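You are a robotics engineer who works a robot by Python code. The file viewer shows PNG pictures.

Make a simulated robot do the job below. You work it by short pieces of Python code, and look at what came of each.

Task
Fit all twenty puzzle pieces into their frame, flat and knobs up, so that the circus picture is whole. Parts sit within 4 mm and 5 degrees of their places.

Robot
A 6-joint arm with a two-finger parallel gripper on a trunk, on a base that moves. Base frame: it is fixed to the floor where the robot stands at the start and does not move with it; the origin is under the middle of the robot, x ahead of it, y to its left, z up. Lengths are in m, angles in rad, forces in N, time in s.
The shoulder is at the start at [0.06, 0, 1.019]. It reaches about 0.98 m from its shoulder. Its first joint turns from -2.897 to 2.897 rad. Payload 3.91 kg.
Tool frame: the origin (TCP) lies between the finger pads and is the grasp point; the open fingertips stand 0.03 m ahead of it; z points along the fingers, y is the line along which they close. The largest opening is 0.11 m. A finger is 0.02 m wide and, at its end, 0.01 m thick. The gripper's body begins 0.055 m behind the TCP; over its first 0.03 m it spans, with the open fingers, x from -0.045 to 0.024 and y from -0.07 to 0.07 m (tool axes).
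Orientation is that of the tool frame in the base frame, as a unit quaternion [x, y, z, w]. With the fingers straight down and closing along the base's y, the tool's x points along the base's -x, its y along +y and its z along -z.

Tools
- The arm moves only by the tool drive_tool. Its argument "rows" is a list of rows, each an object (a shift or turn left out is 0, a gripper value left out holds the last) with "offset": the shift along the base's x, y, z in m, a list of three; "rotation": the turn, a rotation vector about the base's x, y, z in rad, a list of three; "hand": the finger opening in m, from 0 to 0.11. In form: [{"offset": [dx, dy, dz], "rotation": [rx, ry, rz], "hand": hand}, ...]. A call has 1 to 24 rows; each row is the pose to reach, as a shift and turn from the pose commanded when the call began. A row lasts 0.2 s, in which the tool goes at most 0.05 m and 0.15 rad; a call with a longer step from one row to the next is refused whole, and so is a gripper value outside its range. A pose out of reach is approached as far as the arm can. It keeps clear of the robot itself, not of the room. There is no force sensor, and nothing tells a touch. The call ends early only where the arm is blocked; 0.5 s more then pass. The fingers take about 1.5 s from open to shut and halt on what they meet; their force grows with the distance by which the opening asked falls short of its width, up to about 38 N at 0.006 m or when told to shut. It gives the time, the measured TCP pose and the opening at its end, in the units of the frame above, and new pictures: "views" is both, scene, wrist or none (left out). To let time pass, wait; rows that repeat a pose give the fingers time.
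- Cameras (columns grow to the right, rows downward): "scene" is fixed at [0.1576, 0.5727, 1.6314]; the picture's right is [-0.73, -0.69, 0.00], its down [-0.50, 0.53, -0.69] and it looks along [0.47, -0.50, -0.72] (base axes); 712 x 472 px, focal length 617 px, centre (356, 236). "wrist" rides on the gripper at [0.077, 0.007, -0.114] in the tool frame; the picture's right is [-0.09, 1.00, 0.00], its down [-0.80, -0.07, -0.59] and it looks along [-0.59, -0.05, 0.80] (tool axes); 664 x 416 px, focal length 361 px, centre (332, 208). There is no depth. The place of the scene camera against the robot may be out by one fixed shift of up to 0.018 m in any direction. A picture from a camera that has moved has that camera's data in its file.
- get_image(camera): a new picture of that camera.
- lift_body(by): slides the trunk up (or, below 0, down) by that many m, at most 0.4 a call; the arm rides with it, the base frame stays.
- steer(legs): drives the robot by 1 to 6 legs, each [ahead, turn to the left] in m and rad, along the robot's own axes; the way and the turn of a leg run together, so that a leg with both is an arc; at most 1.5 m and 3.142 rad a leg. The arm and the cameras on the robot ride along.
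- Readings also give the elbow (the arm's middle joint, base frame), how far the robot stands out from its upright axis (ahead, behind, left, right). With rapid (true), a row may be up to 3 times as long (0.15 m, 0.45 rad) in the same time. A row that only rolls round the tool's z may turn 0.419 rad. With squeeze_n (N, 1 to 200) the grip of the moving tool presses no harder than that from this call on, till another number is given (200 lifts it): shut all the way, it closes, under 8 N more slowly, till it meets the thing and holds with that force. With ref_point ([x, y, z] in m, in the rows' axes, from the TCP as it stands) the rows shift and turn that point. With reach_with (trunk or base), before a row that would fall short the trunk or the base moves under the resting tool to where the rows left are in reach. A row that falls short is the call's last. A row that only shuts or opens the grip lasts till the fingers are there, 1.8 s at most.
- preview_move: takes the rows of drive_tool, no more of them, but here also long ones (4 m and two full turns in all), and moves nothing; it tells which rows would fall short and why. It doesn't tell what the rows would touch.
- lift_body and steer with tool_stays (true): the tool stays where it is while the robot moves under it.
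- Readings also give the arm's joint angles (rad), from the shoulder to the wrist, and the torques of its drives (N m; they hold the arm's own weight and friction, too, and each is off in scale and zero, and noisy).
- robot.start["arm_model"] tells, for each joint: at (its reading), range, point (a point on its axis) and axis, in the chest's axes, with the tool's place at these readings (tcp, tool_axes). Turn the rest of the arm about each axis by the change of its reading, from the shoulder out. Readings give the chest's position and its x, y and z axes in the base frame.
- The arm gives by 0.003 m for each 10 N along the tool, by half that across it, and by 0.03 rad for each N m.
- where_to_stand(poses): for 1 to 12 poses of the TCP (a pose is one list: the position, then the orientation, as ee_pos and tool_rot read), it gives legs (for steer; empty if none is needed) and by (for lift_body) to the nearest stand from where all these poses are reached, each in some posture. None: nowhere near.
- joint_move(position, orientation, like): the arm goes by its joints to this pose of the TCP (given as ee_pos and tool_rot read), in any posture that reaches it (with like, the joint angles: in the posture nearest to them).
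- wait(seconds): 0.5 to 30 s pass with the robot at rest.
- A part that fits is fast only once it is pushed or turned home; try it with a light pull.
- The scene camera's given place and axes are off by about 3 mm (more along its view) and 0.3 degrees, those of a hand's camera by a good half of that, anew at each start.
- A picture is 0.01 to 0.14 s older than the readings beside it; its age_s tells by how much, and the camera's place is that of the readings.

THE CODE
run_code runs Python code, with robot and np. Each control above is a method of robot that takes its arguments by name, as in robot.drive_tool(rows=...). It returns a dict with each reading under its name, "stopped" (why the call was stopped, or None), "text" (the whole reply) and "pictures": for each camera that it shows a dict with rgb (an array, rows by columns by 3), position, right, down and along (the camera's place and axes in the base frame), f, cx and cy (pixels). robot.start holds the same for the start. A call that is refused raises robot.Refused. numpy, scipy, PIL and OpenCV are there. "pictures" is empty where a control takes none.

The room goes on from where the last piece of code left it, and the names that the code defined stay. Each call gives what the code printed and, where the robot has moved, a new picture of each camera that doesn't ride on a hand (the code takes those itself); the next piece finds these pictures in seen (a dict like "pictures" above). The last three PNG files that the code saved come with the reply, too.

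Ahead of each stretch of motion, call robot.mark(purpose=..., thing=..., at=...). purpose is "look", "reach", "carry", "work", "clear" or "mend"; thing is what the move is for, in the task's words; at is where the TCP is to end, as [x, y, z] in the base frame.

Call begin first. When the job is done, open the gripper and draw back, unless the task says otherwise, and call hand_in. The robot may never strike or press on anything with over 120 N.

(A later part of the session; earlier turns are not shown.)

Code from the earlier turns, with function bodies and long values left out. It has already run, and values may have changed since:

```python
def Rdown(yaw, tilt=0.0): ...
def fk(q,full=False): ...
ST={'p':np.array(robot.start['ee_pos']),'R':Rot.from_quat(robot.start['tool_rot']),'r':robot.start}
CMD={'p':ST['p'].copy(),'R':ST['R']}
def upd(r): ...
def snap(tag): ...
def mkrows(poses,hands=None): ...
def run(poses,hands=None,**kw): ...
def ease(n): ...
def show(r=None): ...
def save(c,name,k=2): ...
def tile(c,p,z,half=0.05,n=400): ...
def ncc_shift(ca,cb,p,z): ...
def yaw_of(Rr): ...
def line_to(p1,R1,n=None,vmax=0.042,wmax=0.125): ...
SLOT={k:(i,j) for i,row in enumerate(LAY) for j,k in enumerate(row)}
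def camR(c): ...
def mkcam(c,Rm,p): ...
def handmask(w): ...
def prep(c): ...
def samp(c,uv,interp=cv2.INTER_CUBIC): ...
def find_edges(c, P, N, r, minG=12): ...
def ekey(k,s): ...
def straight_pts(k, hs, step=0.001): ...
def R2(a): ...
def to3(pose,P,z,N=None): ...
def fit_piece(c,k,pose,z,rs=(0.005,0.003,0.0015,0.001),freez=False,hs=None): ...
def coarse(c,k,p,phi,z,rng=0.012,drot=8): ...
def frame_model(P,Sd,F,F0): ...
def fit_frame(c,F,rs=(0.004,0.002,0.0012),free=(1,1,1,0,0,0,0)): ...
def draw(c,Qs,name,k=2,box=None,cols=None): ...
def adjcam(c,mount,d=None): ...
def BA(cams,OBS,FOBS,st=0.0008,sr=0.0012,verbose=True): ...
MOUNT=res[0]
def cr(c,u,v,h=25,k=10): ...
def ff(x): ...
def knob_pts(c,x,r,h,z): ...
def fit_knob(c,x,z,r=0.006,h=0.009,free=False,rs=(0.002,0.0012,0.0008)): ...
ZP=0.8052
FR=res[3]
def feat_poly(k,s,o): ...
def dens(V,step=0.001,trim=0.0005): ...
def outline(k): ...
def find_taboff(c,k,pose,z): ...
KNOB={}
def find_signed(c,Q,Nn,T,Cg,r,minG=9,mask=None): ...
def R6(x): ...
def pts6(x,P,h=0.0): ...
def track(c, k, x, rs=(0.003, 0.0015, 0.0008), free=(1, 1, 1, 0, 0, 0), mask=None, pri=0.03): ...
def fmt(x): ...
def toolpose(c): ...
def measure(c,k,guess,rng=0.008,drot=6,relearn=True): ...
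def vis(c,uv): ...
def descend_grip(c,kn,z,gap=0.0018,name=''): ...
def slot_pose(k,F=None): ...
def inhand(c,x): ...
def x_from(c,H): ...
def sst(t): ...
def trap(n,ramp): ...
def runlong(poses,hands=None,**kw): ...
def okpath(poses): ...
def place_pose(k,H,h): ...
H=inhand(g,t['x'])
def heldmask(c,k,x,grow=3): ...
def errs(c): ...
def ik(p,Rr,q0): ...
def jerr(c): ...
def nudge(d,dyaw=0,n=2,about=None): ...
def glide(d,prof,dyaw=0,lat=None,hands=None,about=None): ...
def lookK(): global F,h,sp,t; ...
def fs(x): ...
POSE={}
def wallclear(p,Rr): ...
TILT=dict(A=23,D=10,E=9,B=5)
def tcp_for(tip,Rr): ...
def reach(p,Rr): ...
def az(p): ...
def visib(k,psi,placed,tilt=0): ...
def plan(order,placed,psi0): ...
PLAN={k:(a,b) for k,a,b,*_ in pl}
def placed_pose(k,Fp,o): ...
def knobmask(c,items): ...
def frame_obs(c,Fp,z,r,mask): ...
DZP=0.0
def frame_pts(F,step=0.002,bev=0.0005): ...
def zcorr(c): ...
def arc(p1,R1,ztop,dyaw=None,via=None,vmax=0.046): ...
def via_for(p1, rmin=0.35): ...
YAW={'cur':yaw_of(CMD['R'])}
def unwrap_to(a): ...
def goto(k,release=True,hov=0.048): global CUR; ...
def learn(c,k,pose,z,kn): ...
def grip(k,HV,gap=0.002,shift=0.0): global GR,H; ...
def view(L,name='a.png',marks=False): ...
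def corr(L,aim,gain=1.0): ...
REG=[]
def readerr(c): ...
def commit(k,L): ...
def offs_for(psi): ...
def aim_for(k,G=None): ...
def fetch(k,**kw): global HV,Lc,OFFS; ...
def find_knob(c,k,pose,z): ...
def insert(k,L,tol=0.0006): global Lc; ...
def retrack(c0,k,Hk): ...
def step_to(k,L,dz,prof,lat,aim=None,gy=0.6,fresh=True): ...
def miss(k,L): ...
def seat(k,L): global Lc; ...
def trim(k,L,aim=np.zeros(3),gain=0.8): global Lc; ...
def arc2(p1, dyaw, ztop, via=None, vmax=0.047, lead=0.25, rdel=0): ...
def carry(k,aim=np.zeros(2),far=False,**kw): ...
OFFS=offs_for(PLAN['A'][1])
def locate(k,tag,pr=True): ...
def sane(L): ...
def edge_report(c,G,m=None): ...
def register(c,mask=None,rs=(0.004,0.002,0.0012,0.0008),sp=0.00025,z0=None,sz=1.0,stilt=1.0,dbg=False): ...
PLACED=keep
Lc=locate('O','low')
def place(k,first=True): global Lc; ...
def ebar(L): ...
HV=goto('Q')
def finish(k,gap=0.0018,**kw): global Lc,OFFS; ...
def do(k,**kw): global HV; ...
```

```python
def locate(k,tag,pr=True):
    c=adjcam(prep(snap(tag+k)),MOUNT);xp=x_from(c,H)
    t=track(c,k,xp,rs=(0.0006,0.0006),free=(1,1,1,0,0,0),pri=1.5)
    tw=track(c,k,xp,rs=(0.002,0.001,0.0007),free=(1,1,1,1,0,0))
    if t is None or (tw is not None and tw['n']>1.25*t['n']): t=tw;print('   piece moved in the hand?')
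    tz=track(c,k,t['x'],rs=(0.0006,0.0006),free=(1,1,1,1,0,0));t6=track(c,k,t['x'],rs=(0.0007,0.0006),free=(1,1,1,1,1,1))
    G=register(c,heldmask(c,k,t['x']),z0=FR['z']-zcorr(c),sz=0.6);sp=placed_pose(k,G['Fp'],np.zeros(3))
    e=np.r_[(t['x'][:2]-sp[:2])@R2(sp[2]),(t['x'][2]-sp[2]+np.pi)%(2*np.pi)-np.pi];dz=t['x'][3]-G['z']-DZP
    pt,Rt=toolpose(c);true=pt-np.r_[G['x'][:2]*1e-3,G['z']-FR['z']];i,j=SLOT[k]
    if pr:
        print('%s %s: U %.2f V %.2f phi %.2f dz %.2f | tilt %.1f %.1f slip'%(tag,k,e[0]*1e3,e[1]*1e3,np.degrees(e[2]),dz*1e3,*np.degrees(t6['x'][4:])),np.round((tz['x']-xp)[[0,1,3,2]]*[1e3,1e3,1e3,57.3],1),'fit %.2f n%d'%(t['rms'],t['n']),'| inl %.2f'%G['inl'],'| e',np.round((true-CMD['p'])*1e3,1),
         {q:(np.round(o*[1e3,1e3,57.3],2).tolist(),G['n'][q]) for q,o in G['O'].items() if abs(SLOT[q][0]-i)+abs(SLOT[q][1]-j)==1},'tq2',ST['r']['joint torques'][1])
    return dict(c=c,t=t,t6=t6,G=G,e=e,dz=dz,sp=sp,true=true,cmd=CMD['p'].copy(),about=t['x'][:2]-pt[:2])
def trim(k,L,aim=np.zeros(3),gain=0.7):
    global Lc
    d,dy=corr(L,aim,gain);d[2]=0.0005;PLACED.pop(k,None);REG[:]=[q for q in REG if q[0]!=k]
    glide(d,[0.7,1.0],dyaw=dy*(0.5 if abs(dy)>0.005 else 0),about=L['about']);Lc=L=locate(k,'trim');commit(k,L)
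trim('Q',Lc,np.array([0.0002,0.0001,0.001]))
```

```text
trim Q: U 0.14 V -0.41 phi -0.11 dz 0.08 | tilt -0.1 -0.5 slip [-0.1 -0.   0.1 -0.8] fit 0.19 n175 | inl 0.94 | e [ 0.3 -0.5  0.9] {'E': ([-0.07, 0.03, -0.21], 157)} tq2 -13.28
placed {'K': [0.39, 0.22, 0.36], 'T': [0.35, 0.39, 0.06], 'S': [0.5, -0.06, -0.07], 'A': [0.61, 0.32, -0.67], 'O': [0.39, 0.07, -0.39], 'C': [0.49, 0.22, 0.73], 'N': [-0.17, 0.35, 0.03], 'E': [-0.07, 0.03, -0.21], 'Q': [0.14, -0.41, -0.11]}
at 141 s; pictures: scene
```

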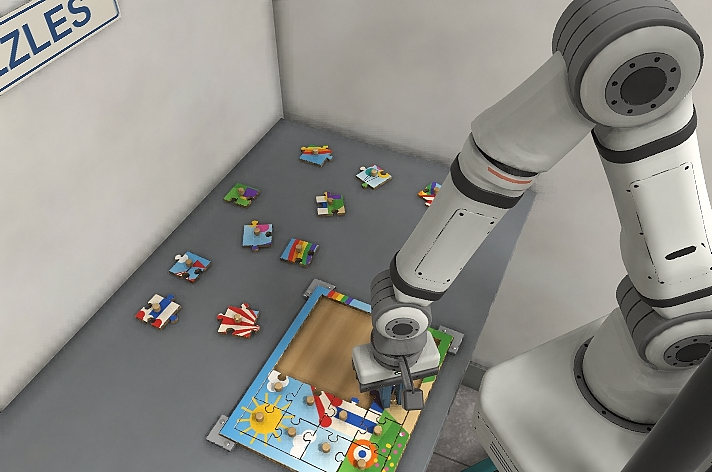

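```python
src=None
def plan(order,placed,psi0,lim=3.2):
    best={psi0:(0,[])};placed=list(placed)
    for k in order:
        new={};d0=(FR['pose'][2]-POSE[k][2]+np.pi)%(2*np.pi)-np.pi;tl=np.radians(TILT.get(k,0))
        for a in np.radians(np.arange(-170,200,5)):
            Rr=Rdown(a,tl);p=tcp_for(np.r_[POSE[k][:2],ZP+0.002],Rr);cl=wallclear(p,Rr)
            if abs(a-az(p))>2.6 or cl<0.022 or reach(p+[0,0,0.04],Rr)>0.763: continue
            for d in [d0]:
                b=a+d
                if abs(b-az(slot_pose(k)))>2.6: continue
                R2_=Rdown(b,tl)
                if reach(tcp_for(np.r_[slot_pose(k)[:2],FR['z']+0.002],R2_),R2_)<0.30: continue
                vv=visib(k,b,placed,tl);cst=max(0,1-vv/90)*3+max(0,0.04-cl)*15+0.12*(a-az(p))**2+0.08*(b-az(slot_pose(k)))**2
                pv=min(best,key=lambda q:best[q][0]+0.5*(q-a)**2+0.3*abs(q-a))
                new[b]=(best[pv][0]+0.5*(pv-a)**2+0.3*abs(pv-a)+cst,best[pv][1]+[(k,a,b,vv,cl,reach(tcp_for(np.r_[slot_pose(k)[:2],FR['z']+0.002],R2_),R2_))])
        best=new;placed.append(k)
    return min(best.values(),key=lambda v:v[0])
for order in ['RMFPBLHGJID','MRFPBLHGJID','MFRPBLHGIJD','MFPRBLGHJID','MFPBRGLHJID']:
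    cost,pl=plan(order,PLACED.keys(),YAW['cur']);print(order,round(cost,2))
    print('; '.join('%s %d>%d v%d r%.3f'%(k,round(np.degrees(a)),round(np.degrees(b)),vv,rc) for k,a,b,vv,cl,rc in pl))
```

```text
RMFPBLHGJID 10.69
R 60>-107 v117 r0.395; M -115>51 v169 r0.445; F 5>97 v140 r0.496; P 40>59 v154 r0.429; B 20>-71 v97 r0.486; L 0>-6 v91 r0.473; H 60>-59 v159 r0.420; G 5>-83 v200 r0.377; J -70>42 v107 r0.366; I 45>13 v152 r0.325; D 20>-71 v178 r0.320
MRFPBLHGJID 8.31
M -35>131 v89 r0.445; R 140>-27 v179 r0.395; F 0>92 v145 r0.496; P 40>59 v154 r0.429; B 20>-71 v97 r0.486; L 0>-6 v91 r0.473; H 60>-59 v159 r0.420; G 5>-83 v200 r0.377; J -70>42 v107 r0.366; I 45>13 v152 r0.325; D 20>-71 v178 r0.320
MFRPBLHGIJD 9.75
M -80>86 v106 r0.445; F 15>107 v90 r0.496; R 115>-52 v198 r0.395; P -40>-21 v128 r0.429; B 20>-71 v97 r0.486; L 0>-6 v91 r0.473; H 60>-59 v159 r0.420; G 5>-83 v200 r0.377; I -60>-92 v144 r0.325; J -90>22 v148 r0.366; D 20>-71 v178 r0.320
MFPRBLGHJID 11.14
M -80>86 v106 r0.445; F 15>107 v90 r0.496; P 45>64 v109 r0.429; R 120>-47 v204 r0.395; B 20>-71 v97 r0.486; L -20>-26 v91 r0.473; G 30>-58 v147 r0.377; H 0>-119 v167 r0.420; J -85>27 v119 r0.366; I 35>3 v186 r0.325; D 15>-76 v171 r0.324
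MFPBRGLHJID 14.75
M -85>81 v114 r0.445; F 10>102 v98 r0.496; P 40>59 v114 r0.429; B 20>-71 v85 r0.486; R 60>-107 v211 r0.395; G 5>-83 v147 r0.377; L -25>-31 v92 r0.473; H 15>-104 v175 r0.420; J -80>32 v115 r0.366; I 35>3 v186 r0.325; D 15>-76 v171 r0.324
at 141 s; pictures: none, as the robot has not moved
```

```python
ORDER='MRFPBLHGJID';cost,pl=plan(ORDER,PLACED.keys(),YAW['cur']);PLAN.update({k:(a,b) for k,a,b,*_ in pl})
print(do('M'))
```

```text
to M 12 rows, wall clearance 0.148
  fk-cmd [ 1.1  1.9 -0.9] ee-cmd [2.4 1.  1.2] cam-cmd [ 2.4  0.5 -0.9]
M pose [720.2 267.3] 211.88 z 804.79 [29, 33, 34, 29] rms 0.22 knob local [-0.2  1.4] e 0.11 33
  vs map [ 0.1 -2.2 -0.1]
grip M w 0.0108 descent [ -2.4  -5.2 -47.8] knob-tip [-0.2 -0.5 -1.8] turned -0.09 tilt [0.1 0.2] fit 0.21 n 262/277
  fk-cmd [-0.5  1.  -1.1] ee-cmd [ 0.3 -0.6 -0.5] cam-cmd [-0.3 -0.8 -0.3]
carry M 24 rows, turn 167, wall clearance 0.153, reach 0.445..0.609
over M: U -0.09 V -0.76 phi -0.13 dz 11.16 | tilt -0.2 -0.2 slip [-0.   0.1 -0.2  0.1] fit 0.22 n254 | inl 0.95 | e [ 2.4 -2.9 -0. ] {'S': ([0.49, -0.06, -0.04], 47)} tq2 -18.45
   step [ 0.11  0.46 -2.81]
low M: U 1.21 V -0.14 phi -0.15 dz 8.16 | tilt -0.3 -0.2 slip [-0.   0.1 -0.2  0.1] fit 0.22 n252 | inl 0.94 | e [ 3.4 -2.4 -0.2] {'S': ([0.48, -0.07, -0.05], 43)} tq2 -18.83
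   step [-0.62 -0.26 -3.62]
in M: U 0.06 V -0.70 phi -0.11 dz 4.12 | tilt -0.2 -0.1 slip [-0.   0.1 -0.2  0.1] fit 0.22 n257 | inl 0.95 | e [ 3.1 -3.  -0.6] {'S': ([0.45, -0.08, -0.05], 45)} tq2 -18.95
   step [-0.1   0.3  -5.05]
seat M: U -0.40 V 0.52 phi -0.04 dz 0.18 | tilt -0.1 -0.2 slip [-0.   0.1 -0.3  0.1] fit 0.22 n257 | inl 0.96 | e [ 2.4 -2.3  0.5] {'S': ([0.3, -0.07, -0.06], 45)} tq2 -18.55
placed {'K': [0.18, 0.39, 0.43], 'T': [0.2, 0.41, 0.11], 'S': [0.5, -0.06, -0.07], 'A': [0.61, 0.32, -0.67], 'O': [0.39, 0.07, -0.39], 'C': [0.49, 0.22, 0.73], 'N': [-0.17, 0.35, 0.03], 'E': [-0.07, 0.03, -0.21], 'Q': [0.39, -0.39, 0.15], 'M': [-0.4, 0.52, -0.04]}
True
at 155 s; pictures: scene, hover.png, a.png
```

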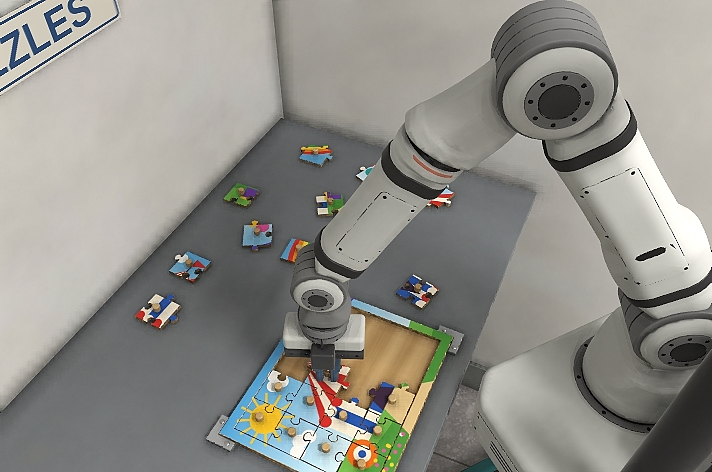

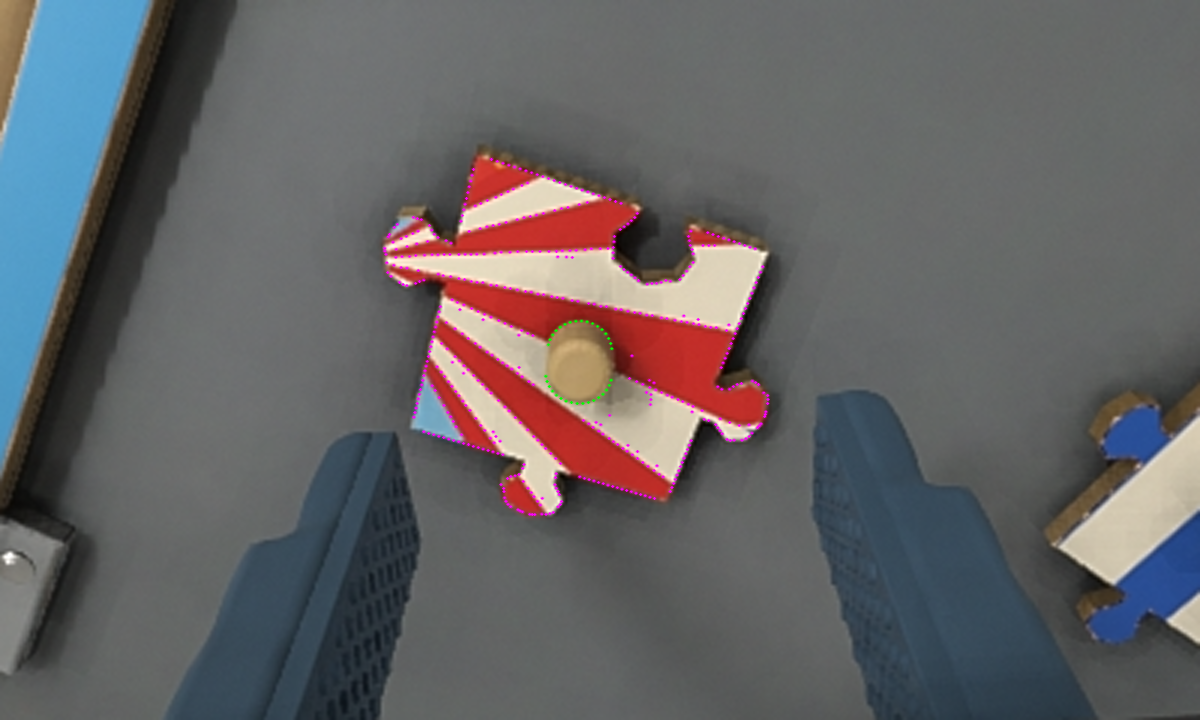

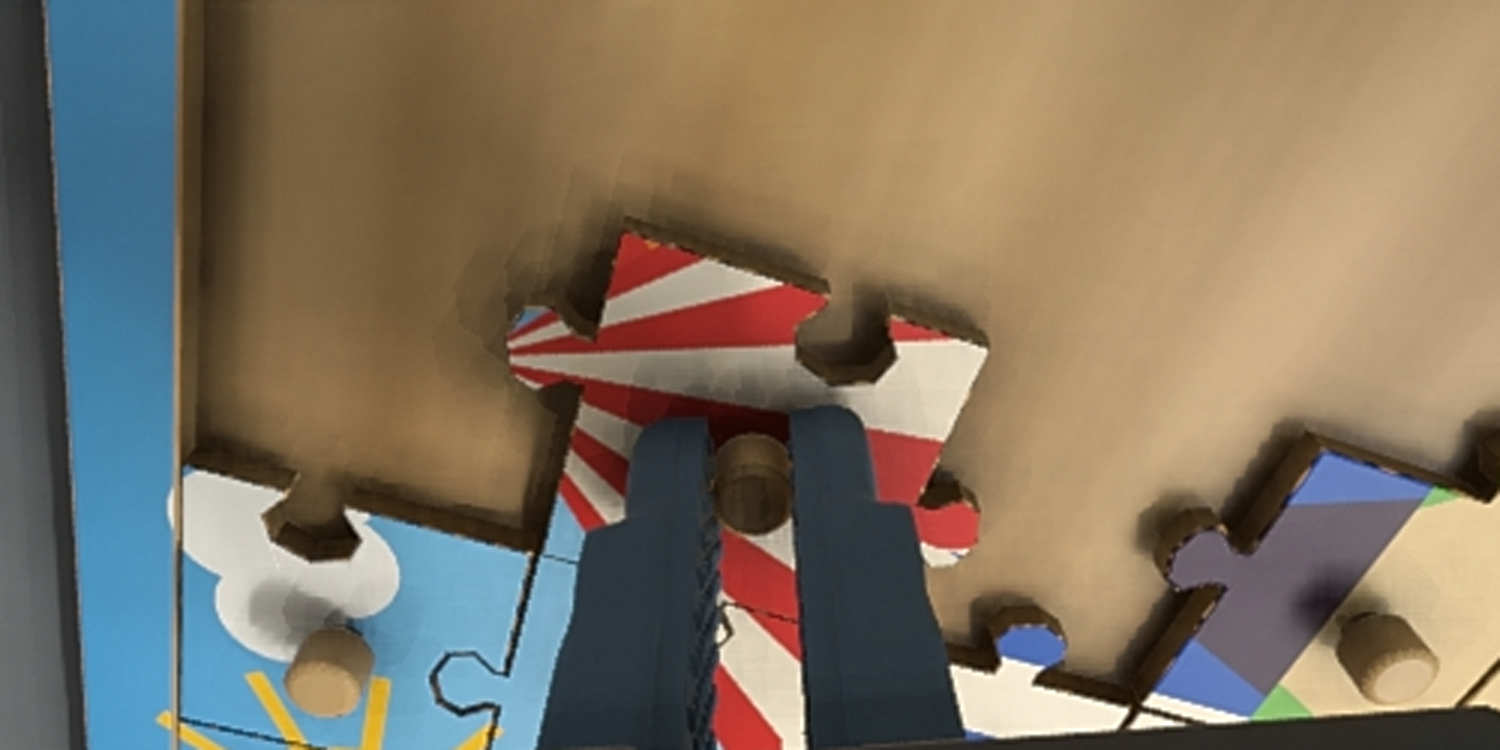

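```python
trim('M',Lc,np.array([0.0004,0.0,0.0]),gain=0.65)
```

```text
trim M: U 0.04 V -0.27 phi -0.01 dz -0.02 | tilt -0.0 0.0 slip [-0.   0.1 -0.3  0.1] fit 0.21 n261 | inl 0.95 | e [ 2.4 -2.7 -0.2] {'S': ([0.29, 0.01, -0.05], 46)} tq2 -18.76
placed {'K': [0.18, 0.39, 0.43], 'T': [0.17, 0.45, 0.17], 'S': [0.5, -0.06, -0.07], 'A': [0.61, 0.32, -0.67], 'O': [0.39, 0.07, -0.39], 'C': [0.49, 0.22, 0.73], 'N': [-0.17, 0.35, 0.03], 'E': [-0.07, 0.03, -0.21], 'Q': [0.41, -0.3, 0.15], 'M': [0.04, -0.27, -0.01]}
at 155 s; pictures: scene
```

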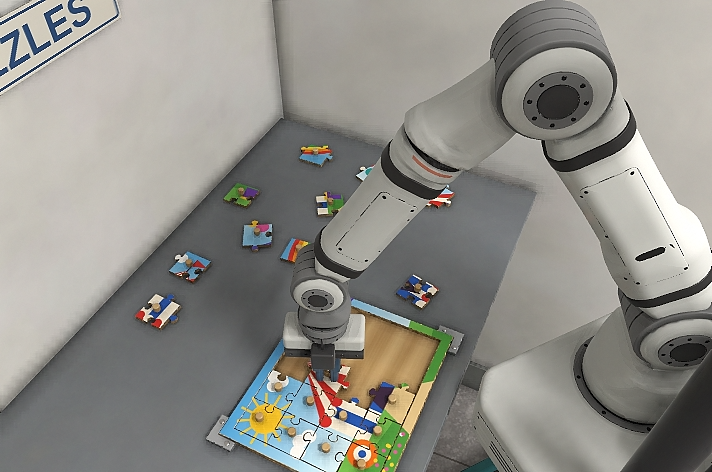

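```python
_aim0=aim_for
def aim_for(k,G=None): return _aim0(k,G)*(0.85/0.7)
print(do('R'))
```

```text
to R 10 rows, wall clearance 0.226
  fk-cmd [0.7 2.7 0.4] ee-cmd [0.2 1.  0.8] cam-cmd [2.6 2.5 0.9]
R pose [545.7  16.5] 185.68 z 804.76 [34, 33, 17, 32] rms 0.20 knob local [ 1.  -1.3] e 0.15 34
  vs map [-1.6  2.6  0.1]
grip R w 0.0108 descent [ -5.1   0.3 -49.6] knob-tip [-1.7  1.8 -2.2] turned -0.41 tilt [ 0.1 -0.1] fit 0.19 n 154/174
  fk-cmd [0.9 0.6 1.1] ee-cmd [ 1.6 -0.5  1.8] cam-cmd [ 1.7 -0.6  1.6]
carry R 24 rows, turn -167, wall clearance 0.227, reach 0.356..0.396
over R: U 0.92 V 0.27 phi 0.46 dz 11.25 | tilt -0.2 -0.4 slip [ 0.4 -0.1 -0.5  0.1] fit 0.22 n146 | inl 0.94 | e [1.1 0.5 0. ] {'C': ([0.38, 0.21, 0.69], 209), 'Q': ([0.51, -0.31, 0.0], 222), 'M': ([0.12, -0.3, 0.04], 217)} tq2 -15.81
   step [-0.3  -0.25 -2.86]
low R: U 0.60 V -1.04 phi 0.02 dz 7.95 | tilt -0.2 -0.4 slip [ 0.3 -0.1 -0.4  0.1] fit 0.21 n146 | inl 0.95 | e [ 1.6 -0.6 -0.4] {'C': ([0.38, 0.21, 0.7], 205), 'Q': ([0.48, -0.33, 0.01], 223), 'M': ([0.12, -0.32, 0.05], 213)} tq2 -16.5
   step [-0.3   0.67 -3.47]
in R: U 0.35 V -0.04 phi -0.01 dz 4.64 | tilt -0.3 -0.2 slip [ 0.1 -0.1 -0.2  0. ] fit 0.19 n147 | inl 0.94 | e [ 1.4 -0.3 -0.2] {'C': ([0.41, 0.22, 0.69], 210), 'Q': ([0.53, -0.3, -0.02], 224), 'M': ([0.13, -0.28, 0.08], 196)} tq2 -16.5
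   step [-0.1  -0.05 -5.31]
seat R: U 0.82 V 0.97 phi -0.01 dz -0.33 | tilt 0.1 -0.1 slip [-0.  -0.   0.1 -0. ] fit 0.18 n151 | inl 0.94 | e [1.7 0.8 0.1] {'C': ([0.48, 0.62, 0.19], 213), 'Q': ([0.51, 0.07, 0.91], 228), 'M': ([0.47, 0.19, -0.53], 189)} tq2 -16.69
placed {'K': [0.26, 0.07, 0.5], 'T': [0.22, 0.27, 0.21], 'S': [0.3, -0.06, -0.23], 'A': [0.5, 0.08, -0.61], 'O': [0.39, 0.07, -0.39], 'C': [0.48, 0.62, 0.19], 'N': [-0.17, 0.35, 0.03], 'E': [0.06, -0.12, -0.0], 'Q': [0.51, 0.07, 0.91], 'M': [0.47, 0.19, -0.53], 'R': [0.82, 0.97, -0.01]}
True
at 170 s; pictures: scene, hover.png, a.png
```

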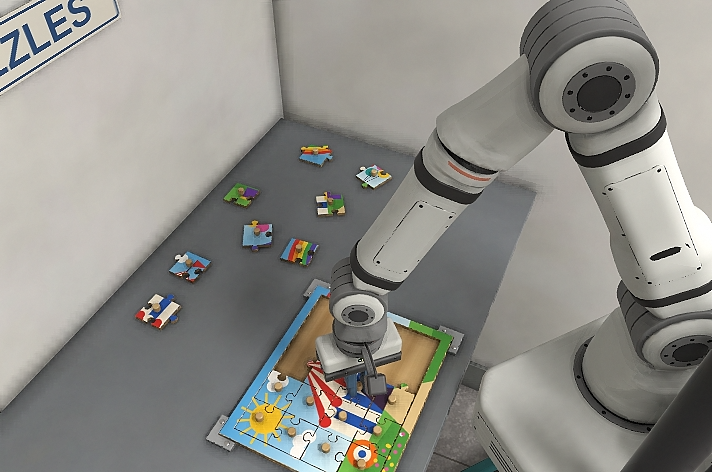

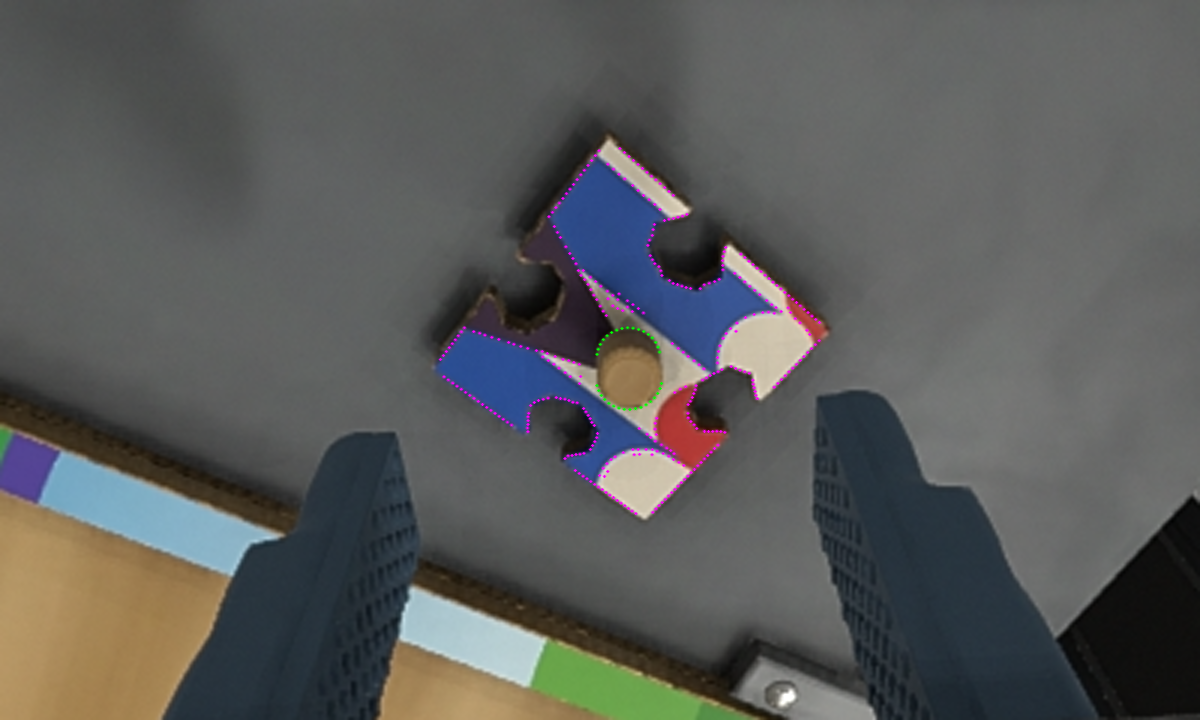

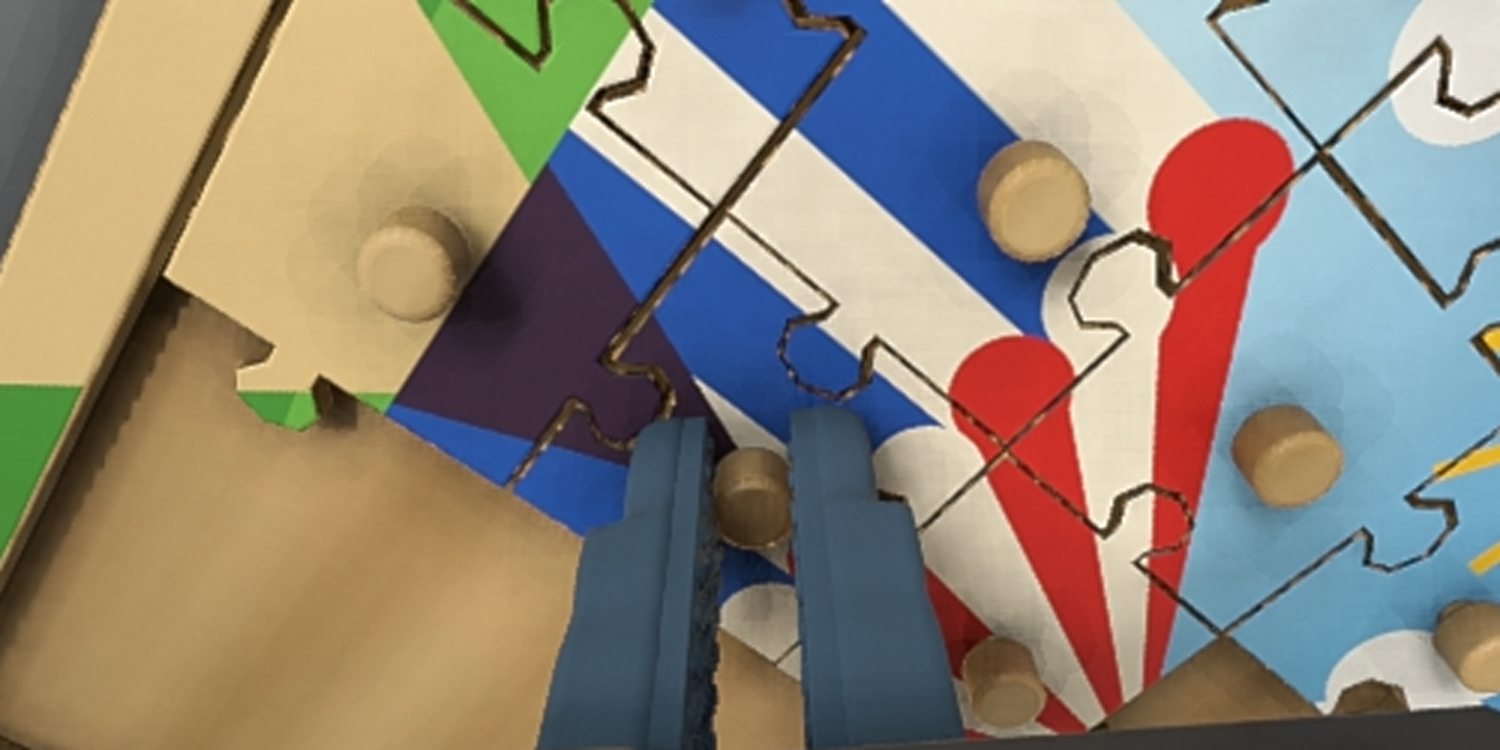

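```python
trim('R',Lc,np.array([0.0003,0.0,0.0]),gain=0.55)
print(do('F'))
```

```text
trim R: U 0.88 V 1.03 phi -0.06 dz -0.56 | tilt 0.3 -0.1 slip [-0.1 -0.   0.1 -0. ] fit 0.22 n154 | inl 0.94 | e [ 1.8  1.5 -0.6] {'C': ([0.53, 0.67, 0.14], 210), 'Q': ([0.56, 0.15, 0.95], 226), 'M': ([0.47, 0.22, -0.62], 188)} tq2 -17.0
placed {'K': [0.29, 0.04, 0.5], 'T': [0.25, 0.27, 0.19], 'S': [0.33, -0.03, -0.26], 'A': [0.53, 0.08, -0.6], 'O': [0.39, 0.07, -0.39], 'C': [0.53, 0.67, 0.14], 'N': [-0.17, 0.35, 0.03], 'E': [0.08, -0.06, 0.05], 'Q': [0.56, 0.15, 0.95], 'M': [0.47, 0.22, -0.62], 'R': [0.88, 1.03, -0.06]}
to F 14 rows, wall clearance 0.023
  fk-cmd [-0.6  0.2 -0.4] ee-cmd [-0.6 -1.   0.1] cam-cmd [-0.5  1.1 -1. ]
F pose [878.1 253.3] -73.95 z 804.04 [49, 34, 31, 30] rms 0.16 knob local [0.5 1.4] e 0.16 34
  vs map [-0.2  0.3  0.2]
grip F w 0.0107 descent [  1.1  -0.5 -48.6] knob-tip [-1.5 -0.2 -2.1] turned -0.14 tilt [ 0.1 -0.1] fit 0.22 n 210/219
  fk-cmd [1.1 0.7 0.9] ee-cmd [0.8 0.8 0.8] cam-cmd [ 1.7 -0.7  0.7]
carry F 16 rows, turn 92, wall clearance 0.023, reach 0.498..0.747
over F: U 1.26 V -0.99 phi 0.24 dz 10.48 | tilt -0.9 0.3 slip [-0.1 -0.2  0.4  0. ] fit 0.23 n197 | inl 0.98 | e [ 3.  -2.9 -0.7] {'T': ([0.24, 0.21, 0.11], 67), 'M': ([0.39, 0.27, -0.84], 438)} tq2 -20.77
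   step [-0.74  0.33 -2.43]
low F: U -0.24 V 0.98 phi 0.13 dz 7.84 | tilt -0.5 0.0 slip [-0.  -0.  -0.1 -0. ] fit 0.22 n199 | inl 0.98 | e [ 1.7 -1.8 -0.9] {'T': ([0.25, 0.23, 0.13], 46), 'M': ([0.39, 0.27, -0.8], 419)} tq2 -20.86
   step [ 0.67 -0.6  -3.52]
in F: U 0.77 V -1.05 phi 0.22 dz 4.81 | tilt -0.8 0.5 slip [-0.1 -0.1  0.1 -0. ] fit 0.23 n202 | inl 0.97 | e [ 2.6 -2.8 -0.4] {'T': ([0.42, 0.05, 0.25], 51), 'M': ([0.39, 0.0, -1.16], 433)} tq2 -20.82
   step [-0.47  0.31 -5.43]
seat F: U 0.37 V -0.07 phi 0.13 dz -0.33 | tilt -0.2 0.3 slip [-0.  -0.1  0.1 -0.1] fit 0.21 n215 | inl 0.97 | e [ 2.4 -2.2 -0.2] {'T': ([0.4, 0.08, 0.18], 41), 'M': ([0.24, 0.04, -1.1], 431)} tq2 -21.79
placed {'K': [0.29, 0.04, 0.5], 'T': [0.25, 0.27, 0.19], 'S': [0.41, 0.17, -0.18], 'A': [0.53, 0.08, -0.6], 'O': [0.29, 0.45, -0.11], 'C': [0.46, 0.88, -0.02], 'N': [-0.09, 0.23, 0.22], 'E': [0.08, -0.06, 0.05], 'Q': [0.56, 0.15, 0.95], 'M': [0.24, 0.04, -1.1], 'R': [0.41, 0.82, -0.13], 'F': [0.37, -0.07, 0.13]}
True
at 184 s; pictures: scene, hover.png, a.png
```

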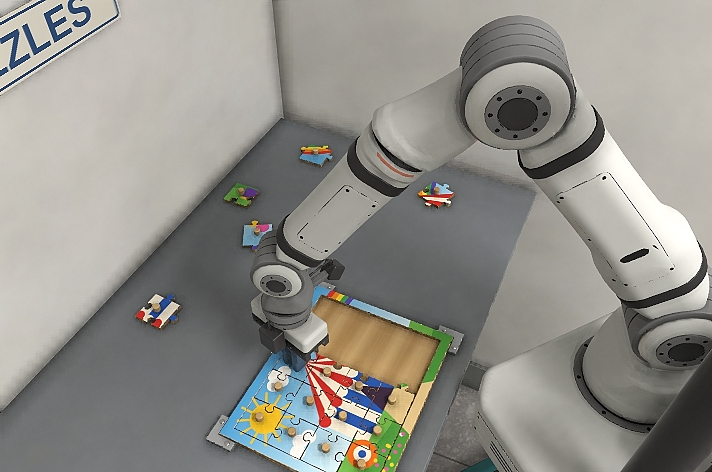

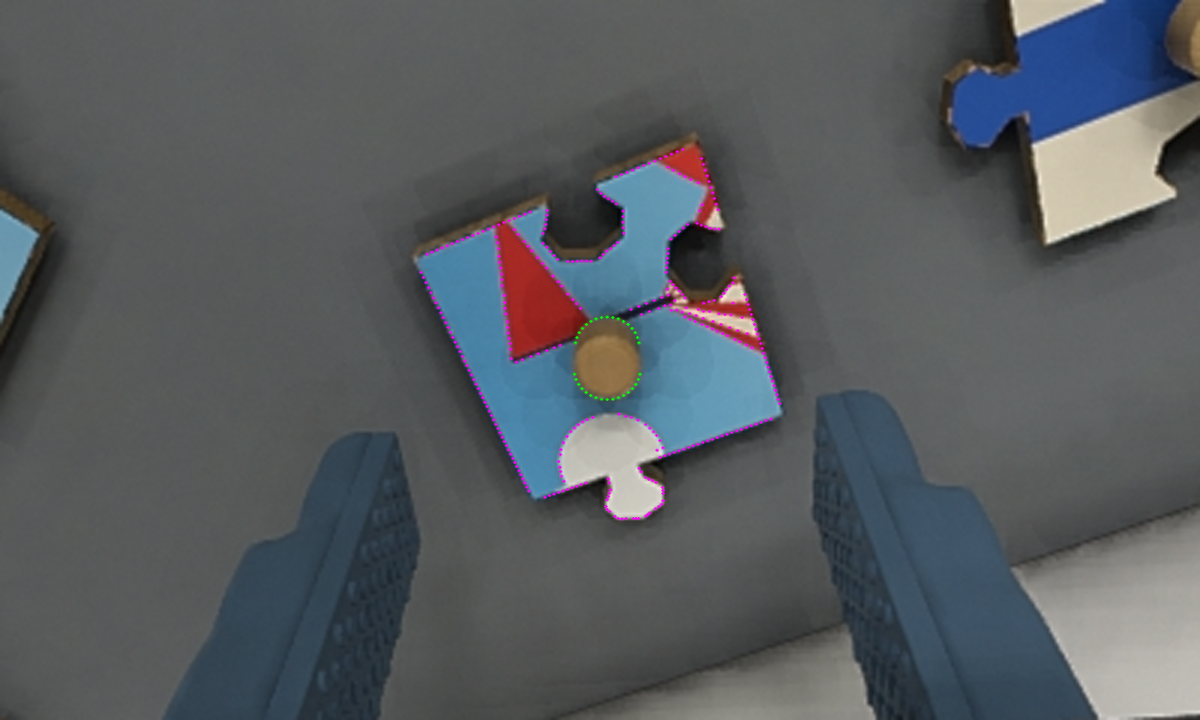

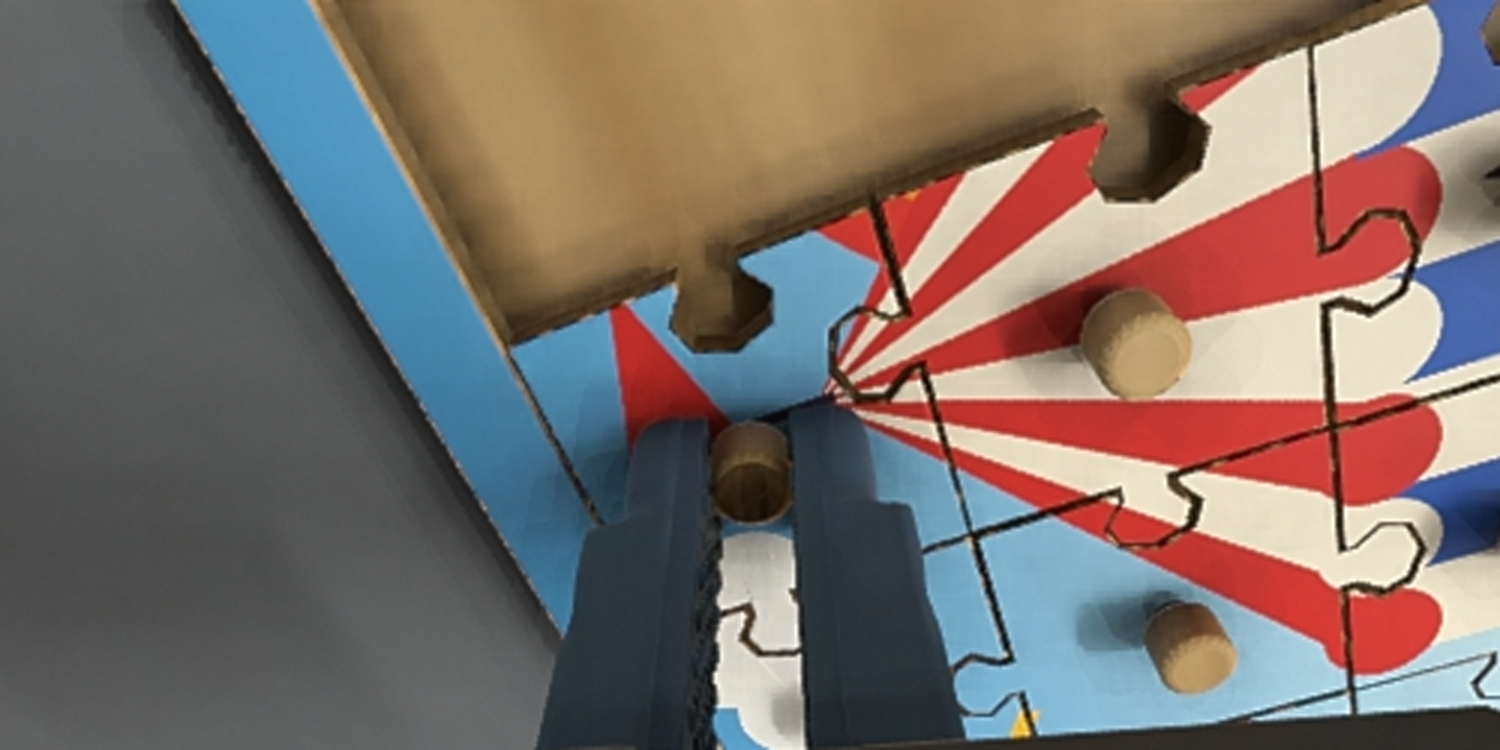

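```python
print(do('P'))
```

```text
to P 16 rows, wall clearance 0.026
  fk-cmd [-1.1  1.1 -0.4] ee-cmd [-0.2  1.  -0.8] cam-cmd [-0.3  0.7 -0.4]
P pose [ 680.3 -202.9] -0.1 z 804.49 [34, 32, 34, 31] rms 0.15 knob local [1.1 1.1] e 0.21 33
  vs map [0.  1.9 0.3]
grip P w 0.0107 descent [  0.6   2.1 -48.8] knob-tip [ 0.4  0.1 -2.3] turned -1.54 tilt [-0.1  0.2] fit 0.20 n 209/236
  fk-cmd [0.2 1.2 0.8] ee-cmd [-1.1 -0.2  1.7] cam-cmd [-0.1 -0.2 -0.3]
carry P 16 rows, turn 20, wall clearance 0.027, reach 0.419..0.517
over P: U 0.76 V -0.77 phi 0.12 dz 9.96 | tilt 0.1 0.1 slip [ 0.1  0.1 -0.2 -0. ] fit 0.21 n201 | inl 0.96 | e [ 2.  -2.4 -1.2] {'M': ([0.34, 0.02, -0.99], 217)} tq2 -18.72
   step [-0.6   0.23 -2.14]
low P: U 0.33 V 0.28 phi 0.10 dz 8.44 | tilt 0.1 -0.1 slip [ 0.1  0.1 -0.2 -0. ] fit 0.20 n200 | inl 0.96 | e [ 1.8 -1.7 -0.6] {'M': ([0.29, 0.02, -1.0], 206)} tq2 -17.87
   step [-0.1  -0.37 -4.03]
in P: U -0.76 V 0.67 phi -0.07 dz 5.54 | tilt 0.1 -0.2 slip [ 0.1  0.1 -0.1 -0.2] fit 0.20 n207 | inl 0.96 | e [ 0.8 -1.3  0.5] {'M': ([0.13, 0.14, -1.13], 195)} tq2 -17.44
   step [ 0.41 -0.17 -5.76]
seat P: U -0.24 V -0.67 phi -0.43 dz -0.66 | tilt -0.0 0.2 slip [-0.   0.   0.  -0.6] fit 0.20 n203 | inl 0.94 | e [ 1.4 -2.2  0.1] {'M': ([-0.25, 0.09, -0.91], 171)} tq2 -18.23
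placed {'K': [0.29, 0.04, 0.5], 'T': [0.25, 0.27, 0.19], 'S': [0.57, 0.16, -0.27], 'A': [0.53, 0.08, -0.6], 'O': [0.49, 0.42, -0.15], 'C': [0.62, 0.77, -0.01], 'N': [-0.09, 0.23, 0.22], 'E': [0.14, 0.19, 0.14], 'Q': [0.34, 0.39, 0.62], 'M': [-0.25, 0.09, -0.91], 'R': [0.03, 0.71, -0.64], 'F': [0.37, -0.07, 0.13], 'P': [-0.24, -0.67, -0.43]}
True
at 198 s; pictures: scene, hover.png, a.png
```

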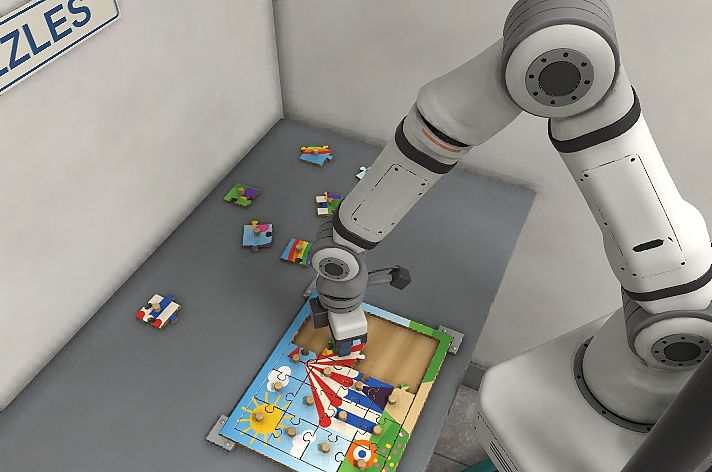

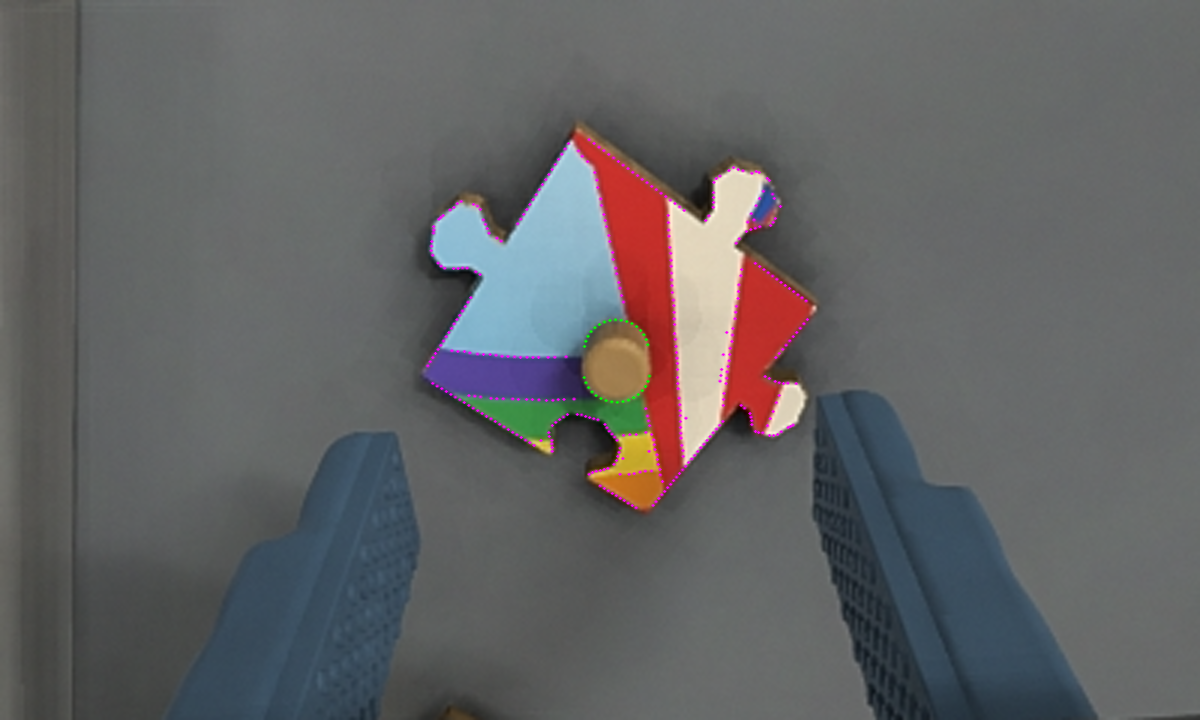

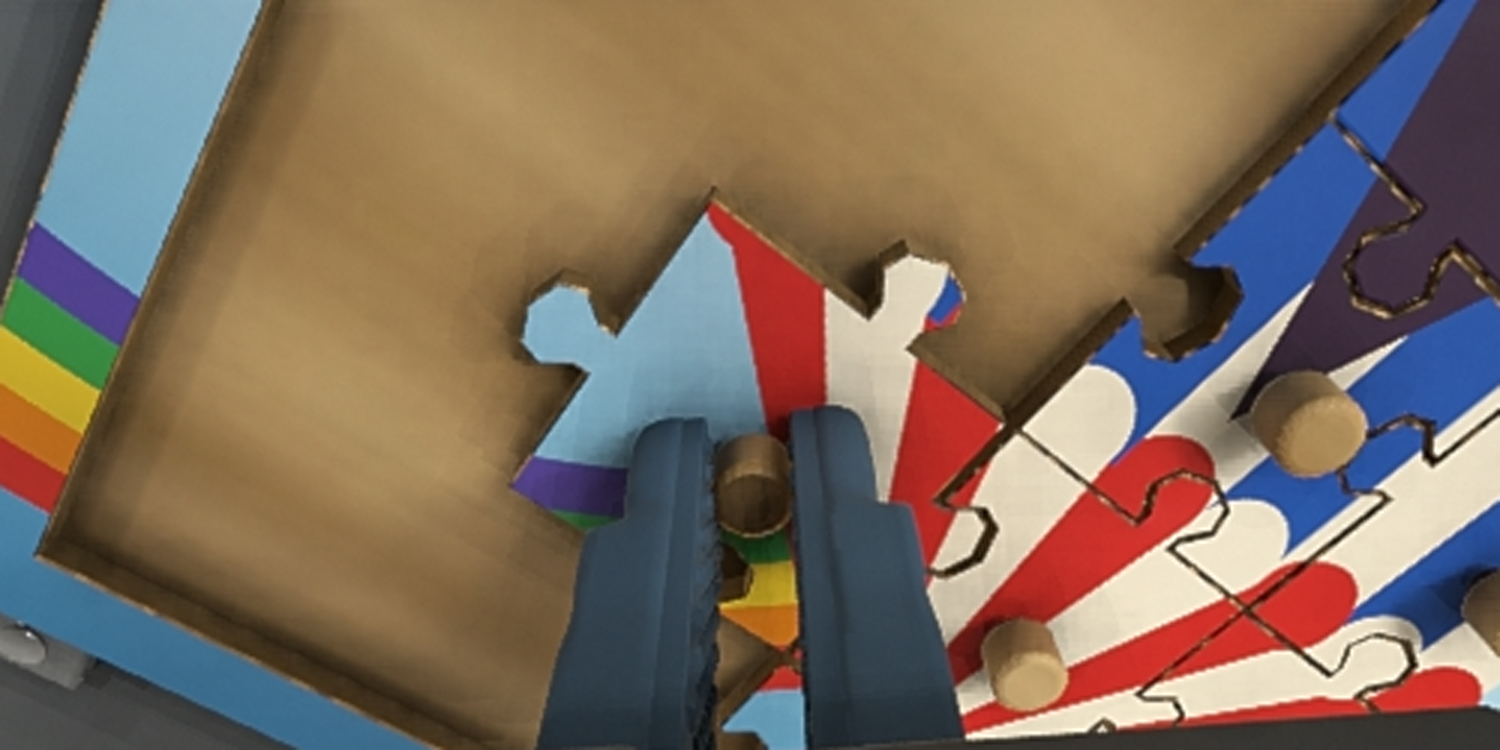

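```python
trim('P',Lc,np.array([0.0001,0.0002,0.0]),gain=0.7)
```

```text
trim P: U -0.64 V 0.15 phi -0.46 dz -0.67 | tilt 0.1 0.2 slip [-0.   0.   0.  -0.6] fit 0.19 n203 | inl 0.94 | e [ 0.7 -2.3 -0.4] {'M': ([-0.27, 0.12, -0.86], 171)} tq2 -17.75
placed {'K': [0.29, 0.04, 0.5], 'T': [0.25, 0.27, 0.19], 'S': [0.61, 0.17, -0.31], 'A': [0.53, 0.08, -0.6], 'O': [0.57, 0.46, -0.22], 'C': [0.63, 0.8, -0.01], 'N': [-0.09, 0.23, 0.22], 'E': [0.14, 0.23, 0.13], 'Q': [0.29, 0.46, 0.46], 'M': [-0.27, 0.12, -0.86], 'R': [-0.0, 0.73, -0.66], 'F': [0.37, -0.07, 0.13], 'P': [-0.64, 0.15, -0.46]}
at 198 s; pictures: scene
```

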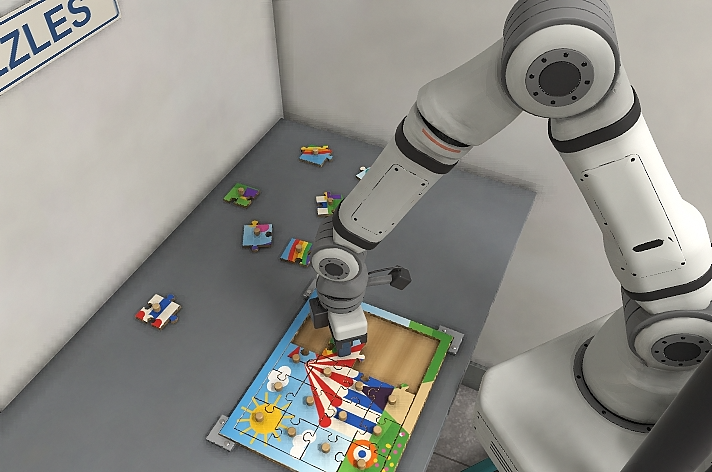

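```python
print(do('B',gap=0.0015))
```

```text
to B 16 rows, wall clearance 0.023
  fk-cmd [1.7 0.5 1. ] ee-cmd [1.1 0.6 0.6] cam-cmd [ 1.9 -0.3  0.5]
B pose [ 945.5 -123. ] 109.21 z 804.3 [48, 30, 34, 34] rms 0.20 knob local [-0.1 -1.9] e 0.14 34
  vs map [-0.7  0.8 -0.1]
grip B w 0.0108 descent [  2.4   3.1 -49. ] knob-tip [ 1.8  0.5 -2.7] turned 2.05 tilt [ 0.1 -0.1] fit 0.21 n 184/203
  fk-cmd [1.6 1.  2.2] ee-cmd [ 1.5 -0.8  2.4] cam-cmd [ 1.4 -2.2  2.2]
carry B 18 rows, turn -93, wall clearance 0.026, reach 0.486..0.739
over B: U 0.45 V -1.58 phi -0.12 dz 11.11 | tilt 0.1 0.1 slip [-0.1 -0.3 -0.5 -0.1] fit 0.24 n181 | inl 0.94 | e [ 3.  -0.6 -0.1] {'F': ([0.45, -0.34, 0.1], 197), 'P': ([-1.21, 0.29, -0.53], 318)} tq2 -20.78
   step [-0.74  0.58 -2.78]
low B: U -0.15 V 0.42 phi -0.10 dz 8.78 | tilt 0.2 0.3 slip [-0.1 -0.3 -0.6 -0.1] fit 0.25 n182 | inl 0.94 | e [2.6 0.5 0.4] {'F': ([0.44, -0.35, 0.11], 164), 'P': ([-1.2, 0.31, -0.49], 304)} tq2 -20.02
   step [ 0.19 -0.61 -4.06]
in B: U 0.09 V 0.42 phi -0.08 dz 6.32 | tilt 0.3 0.3 slip [-0.1 -0.2 -0.4 -0.1] fit 0.24 n189 | inl 0.93 | e [2.7 1.1 2. ] {'F': ([0.41, -0.36, 0.14], 162), 'P': ([-1.2, 0.32, -0.49], 307)} tq2 -17.83
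caught?
False
at 212 s; pictures: scene, hover.png, a.png
```

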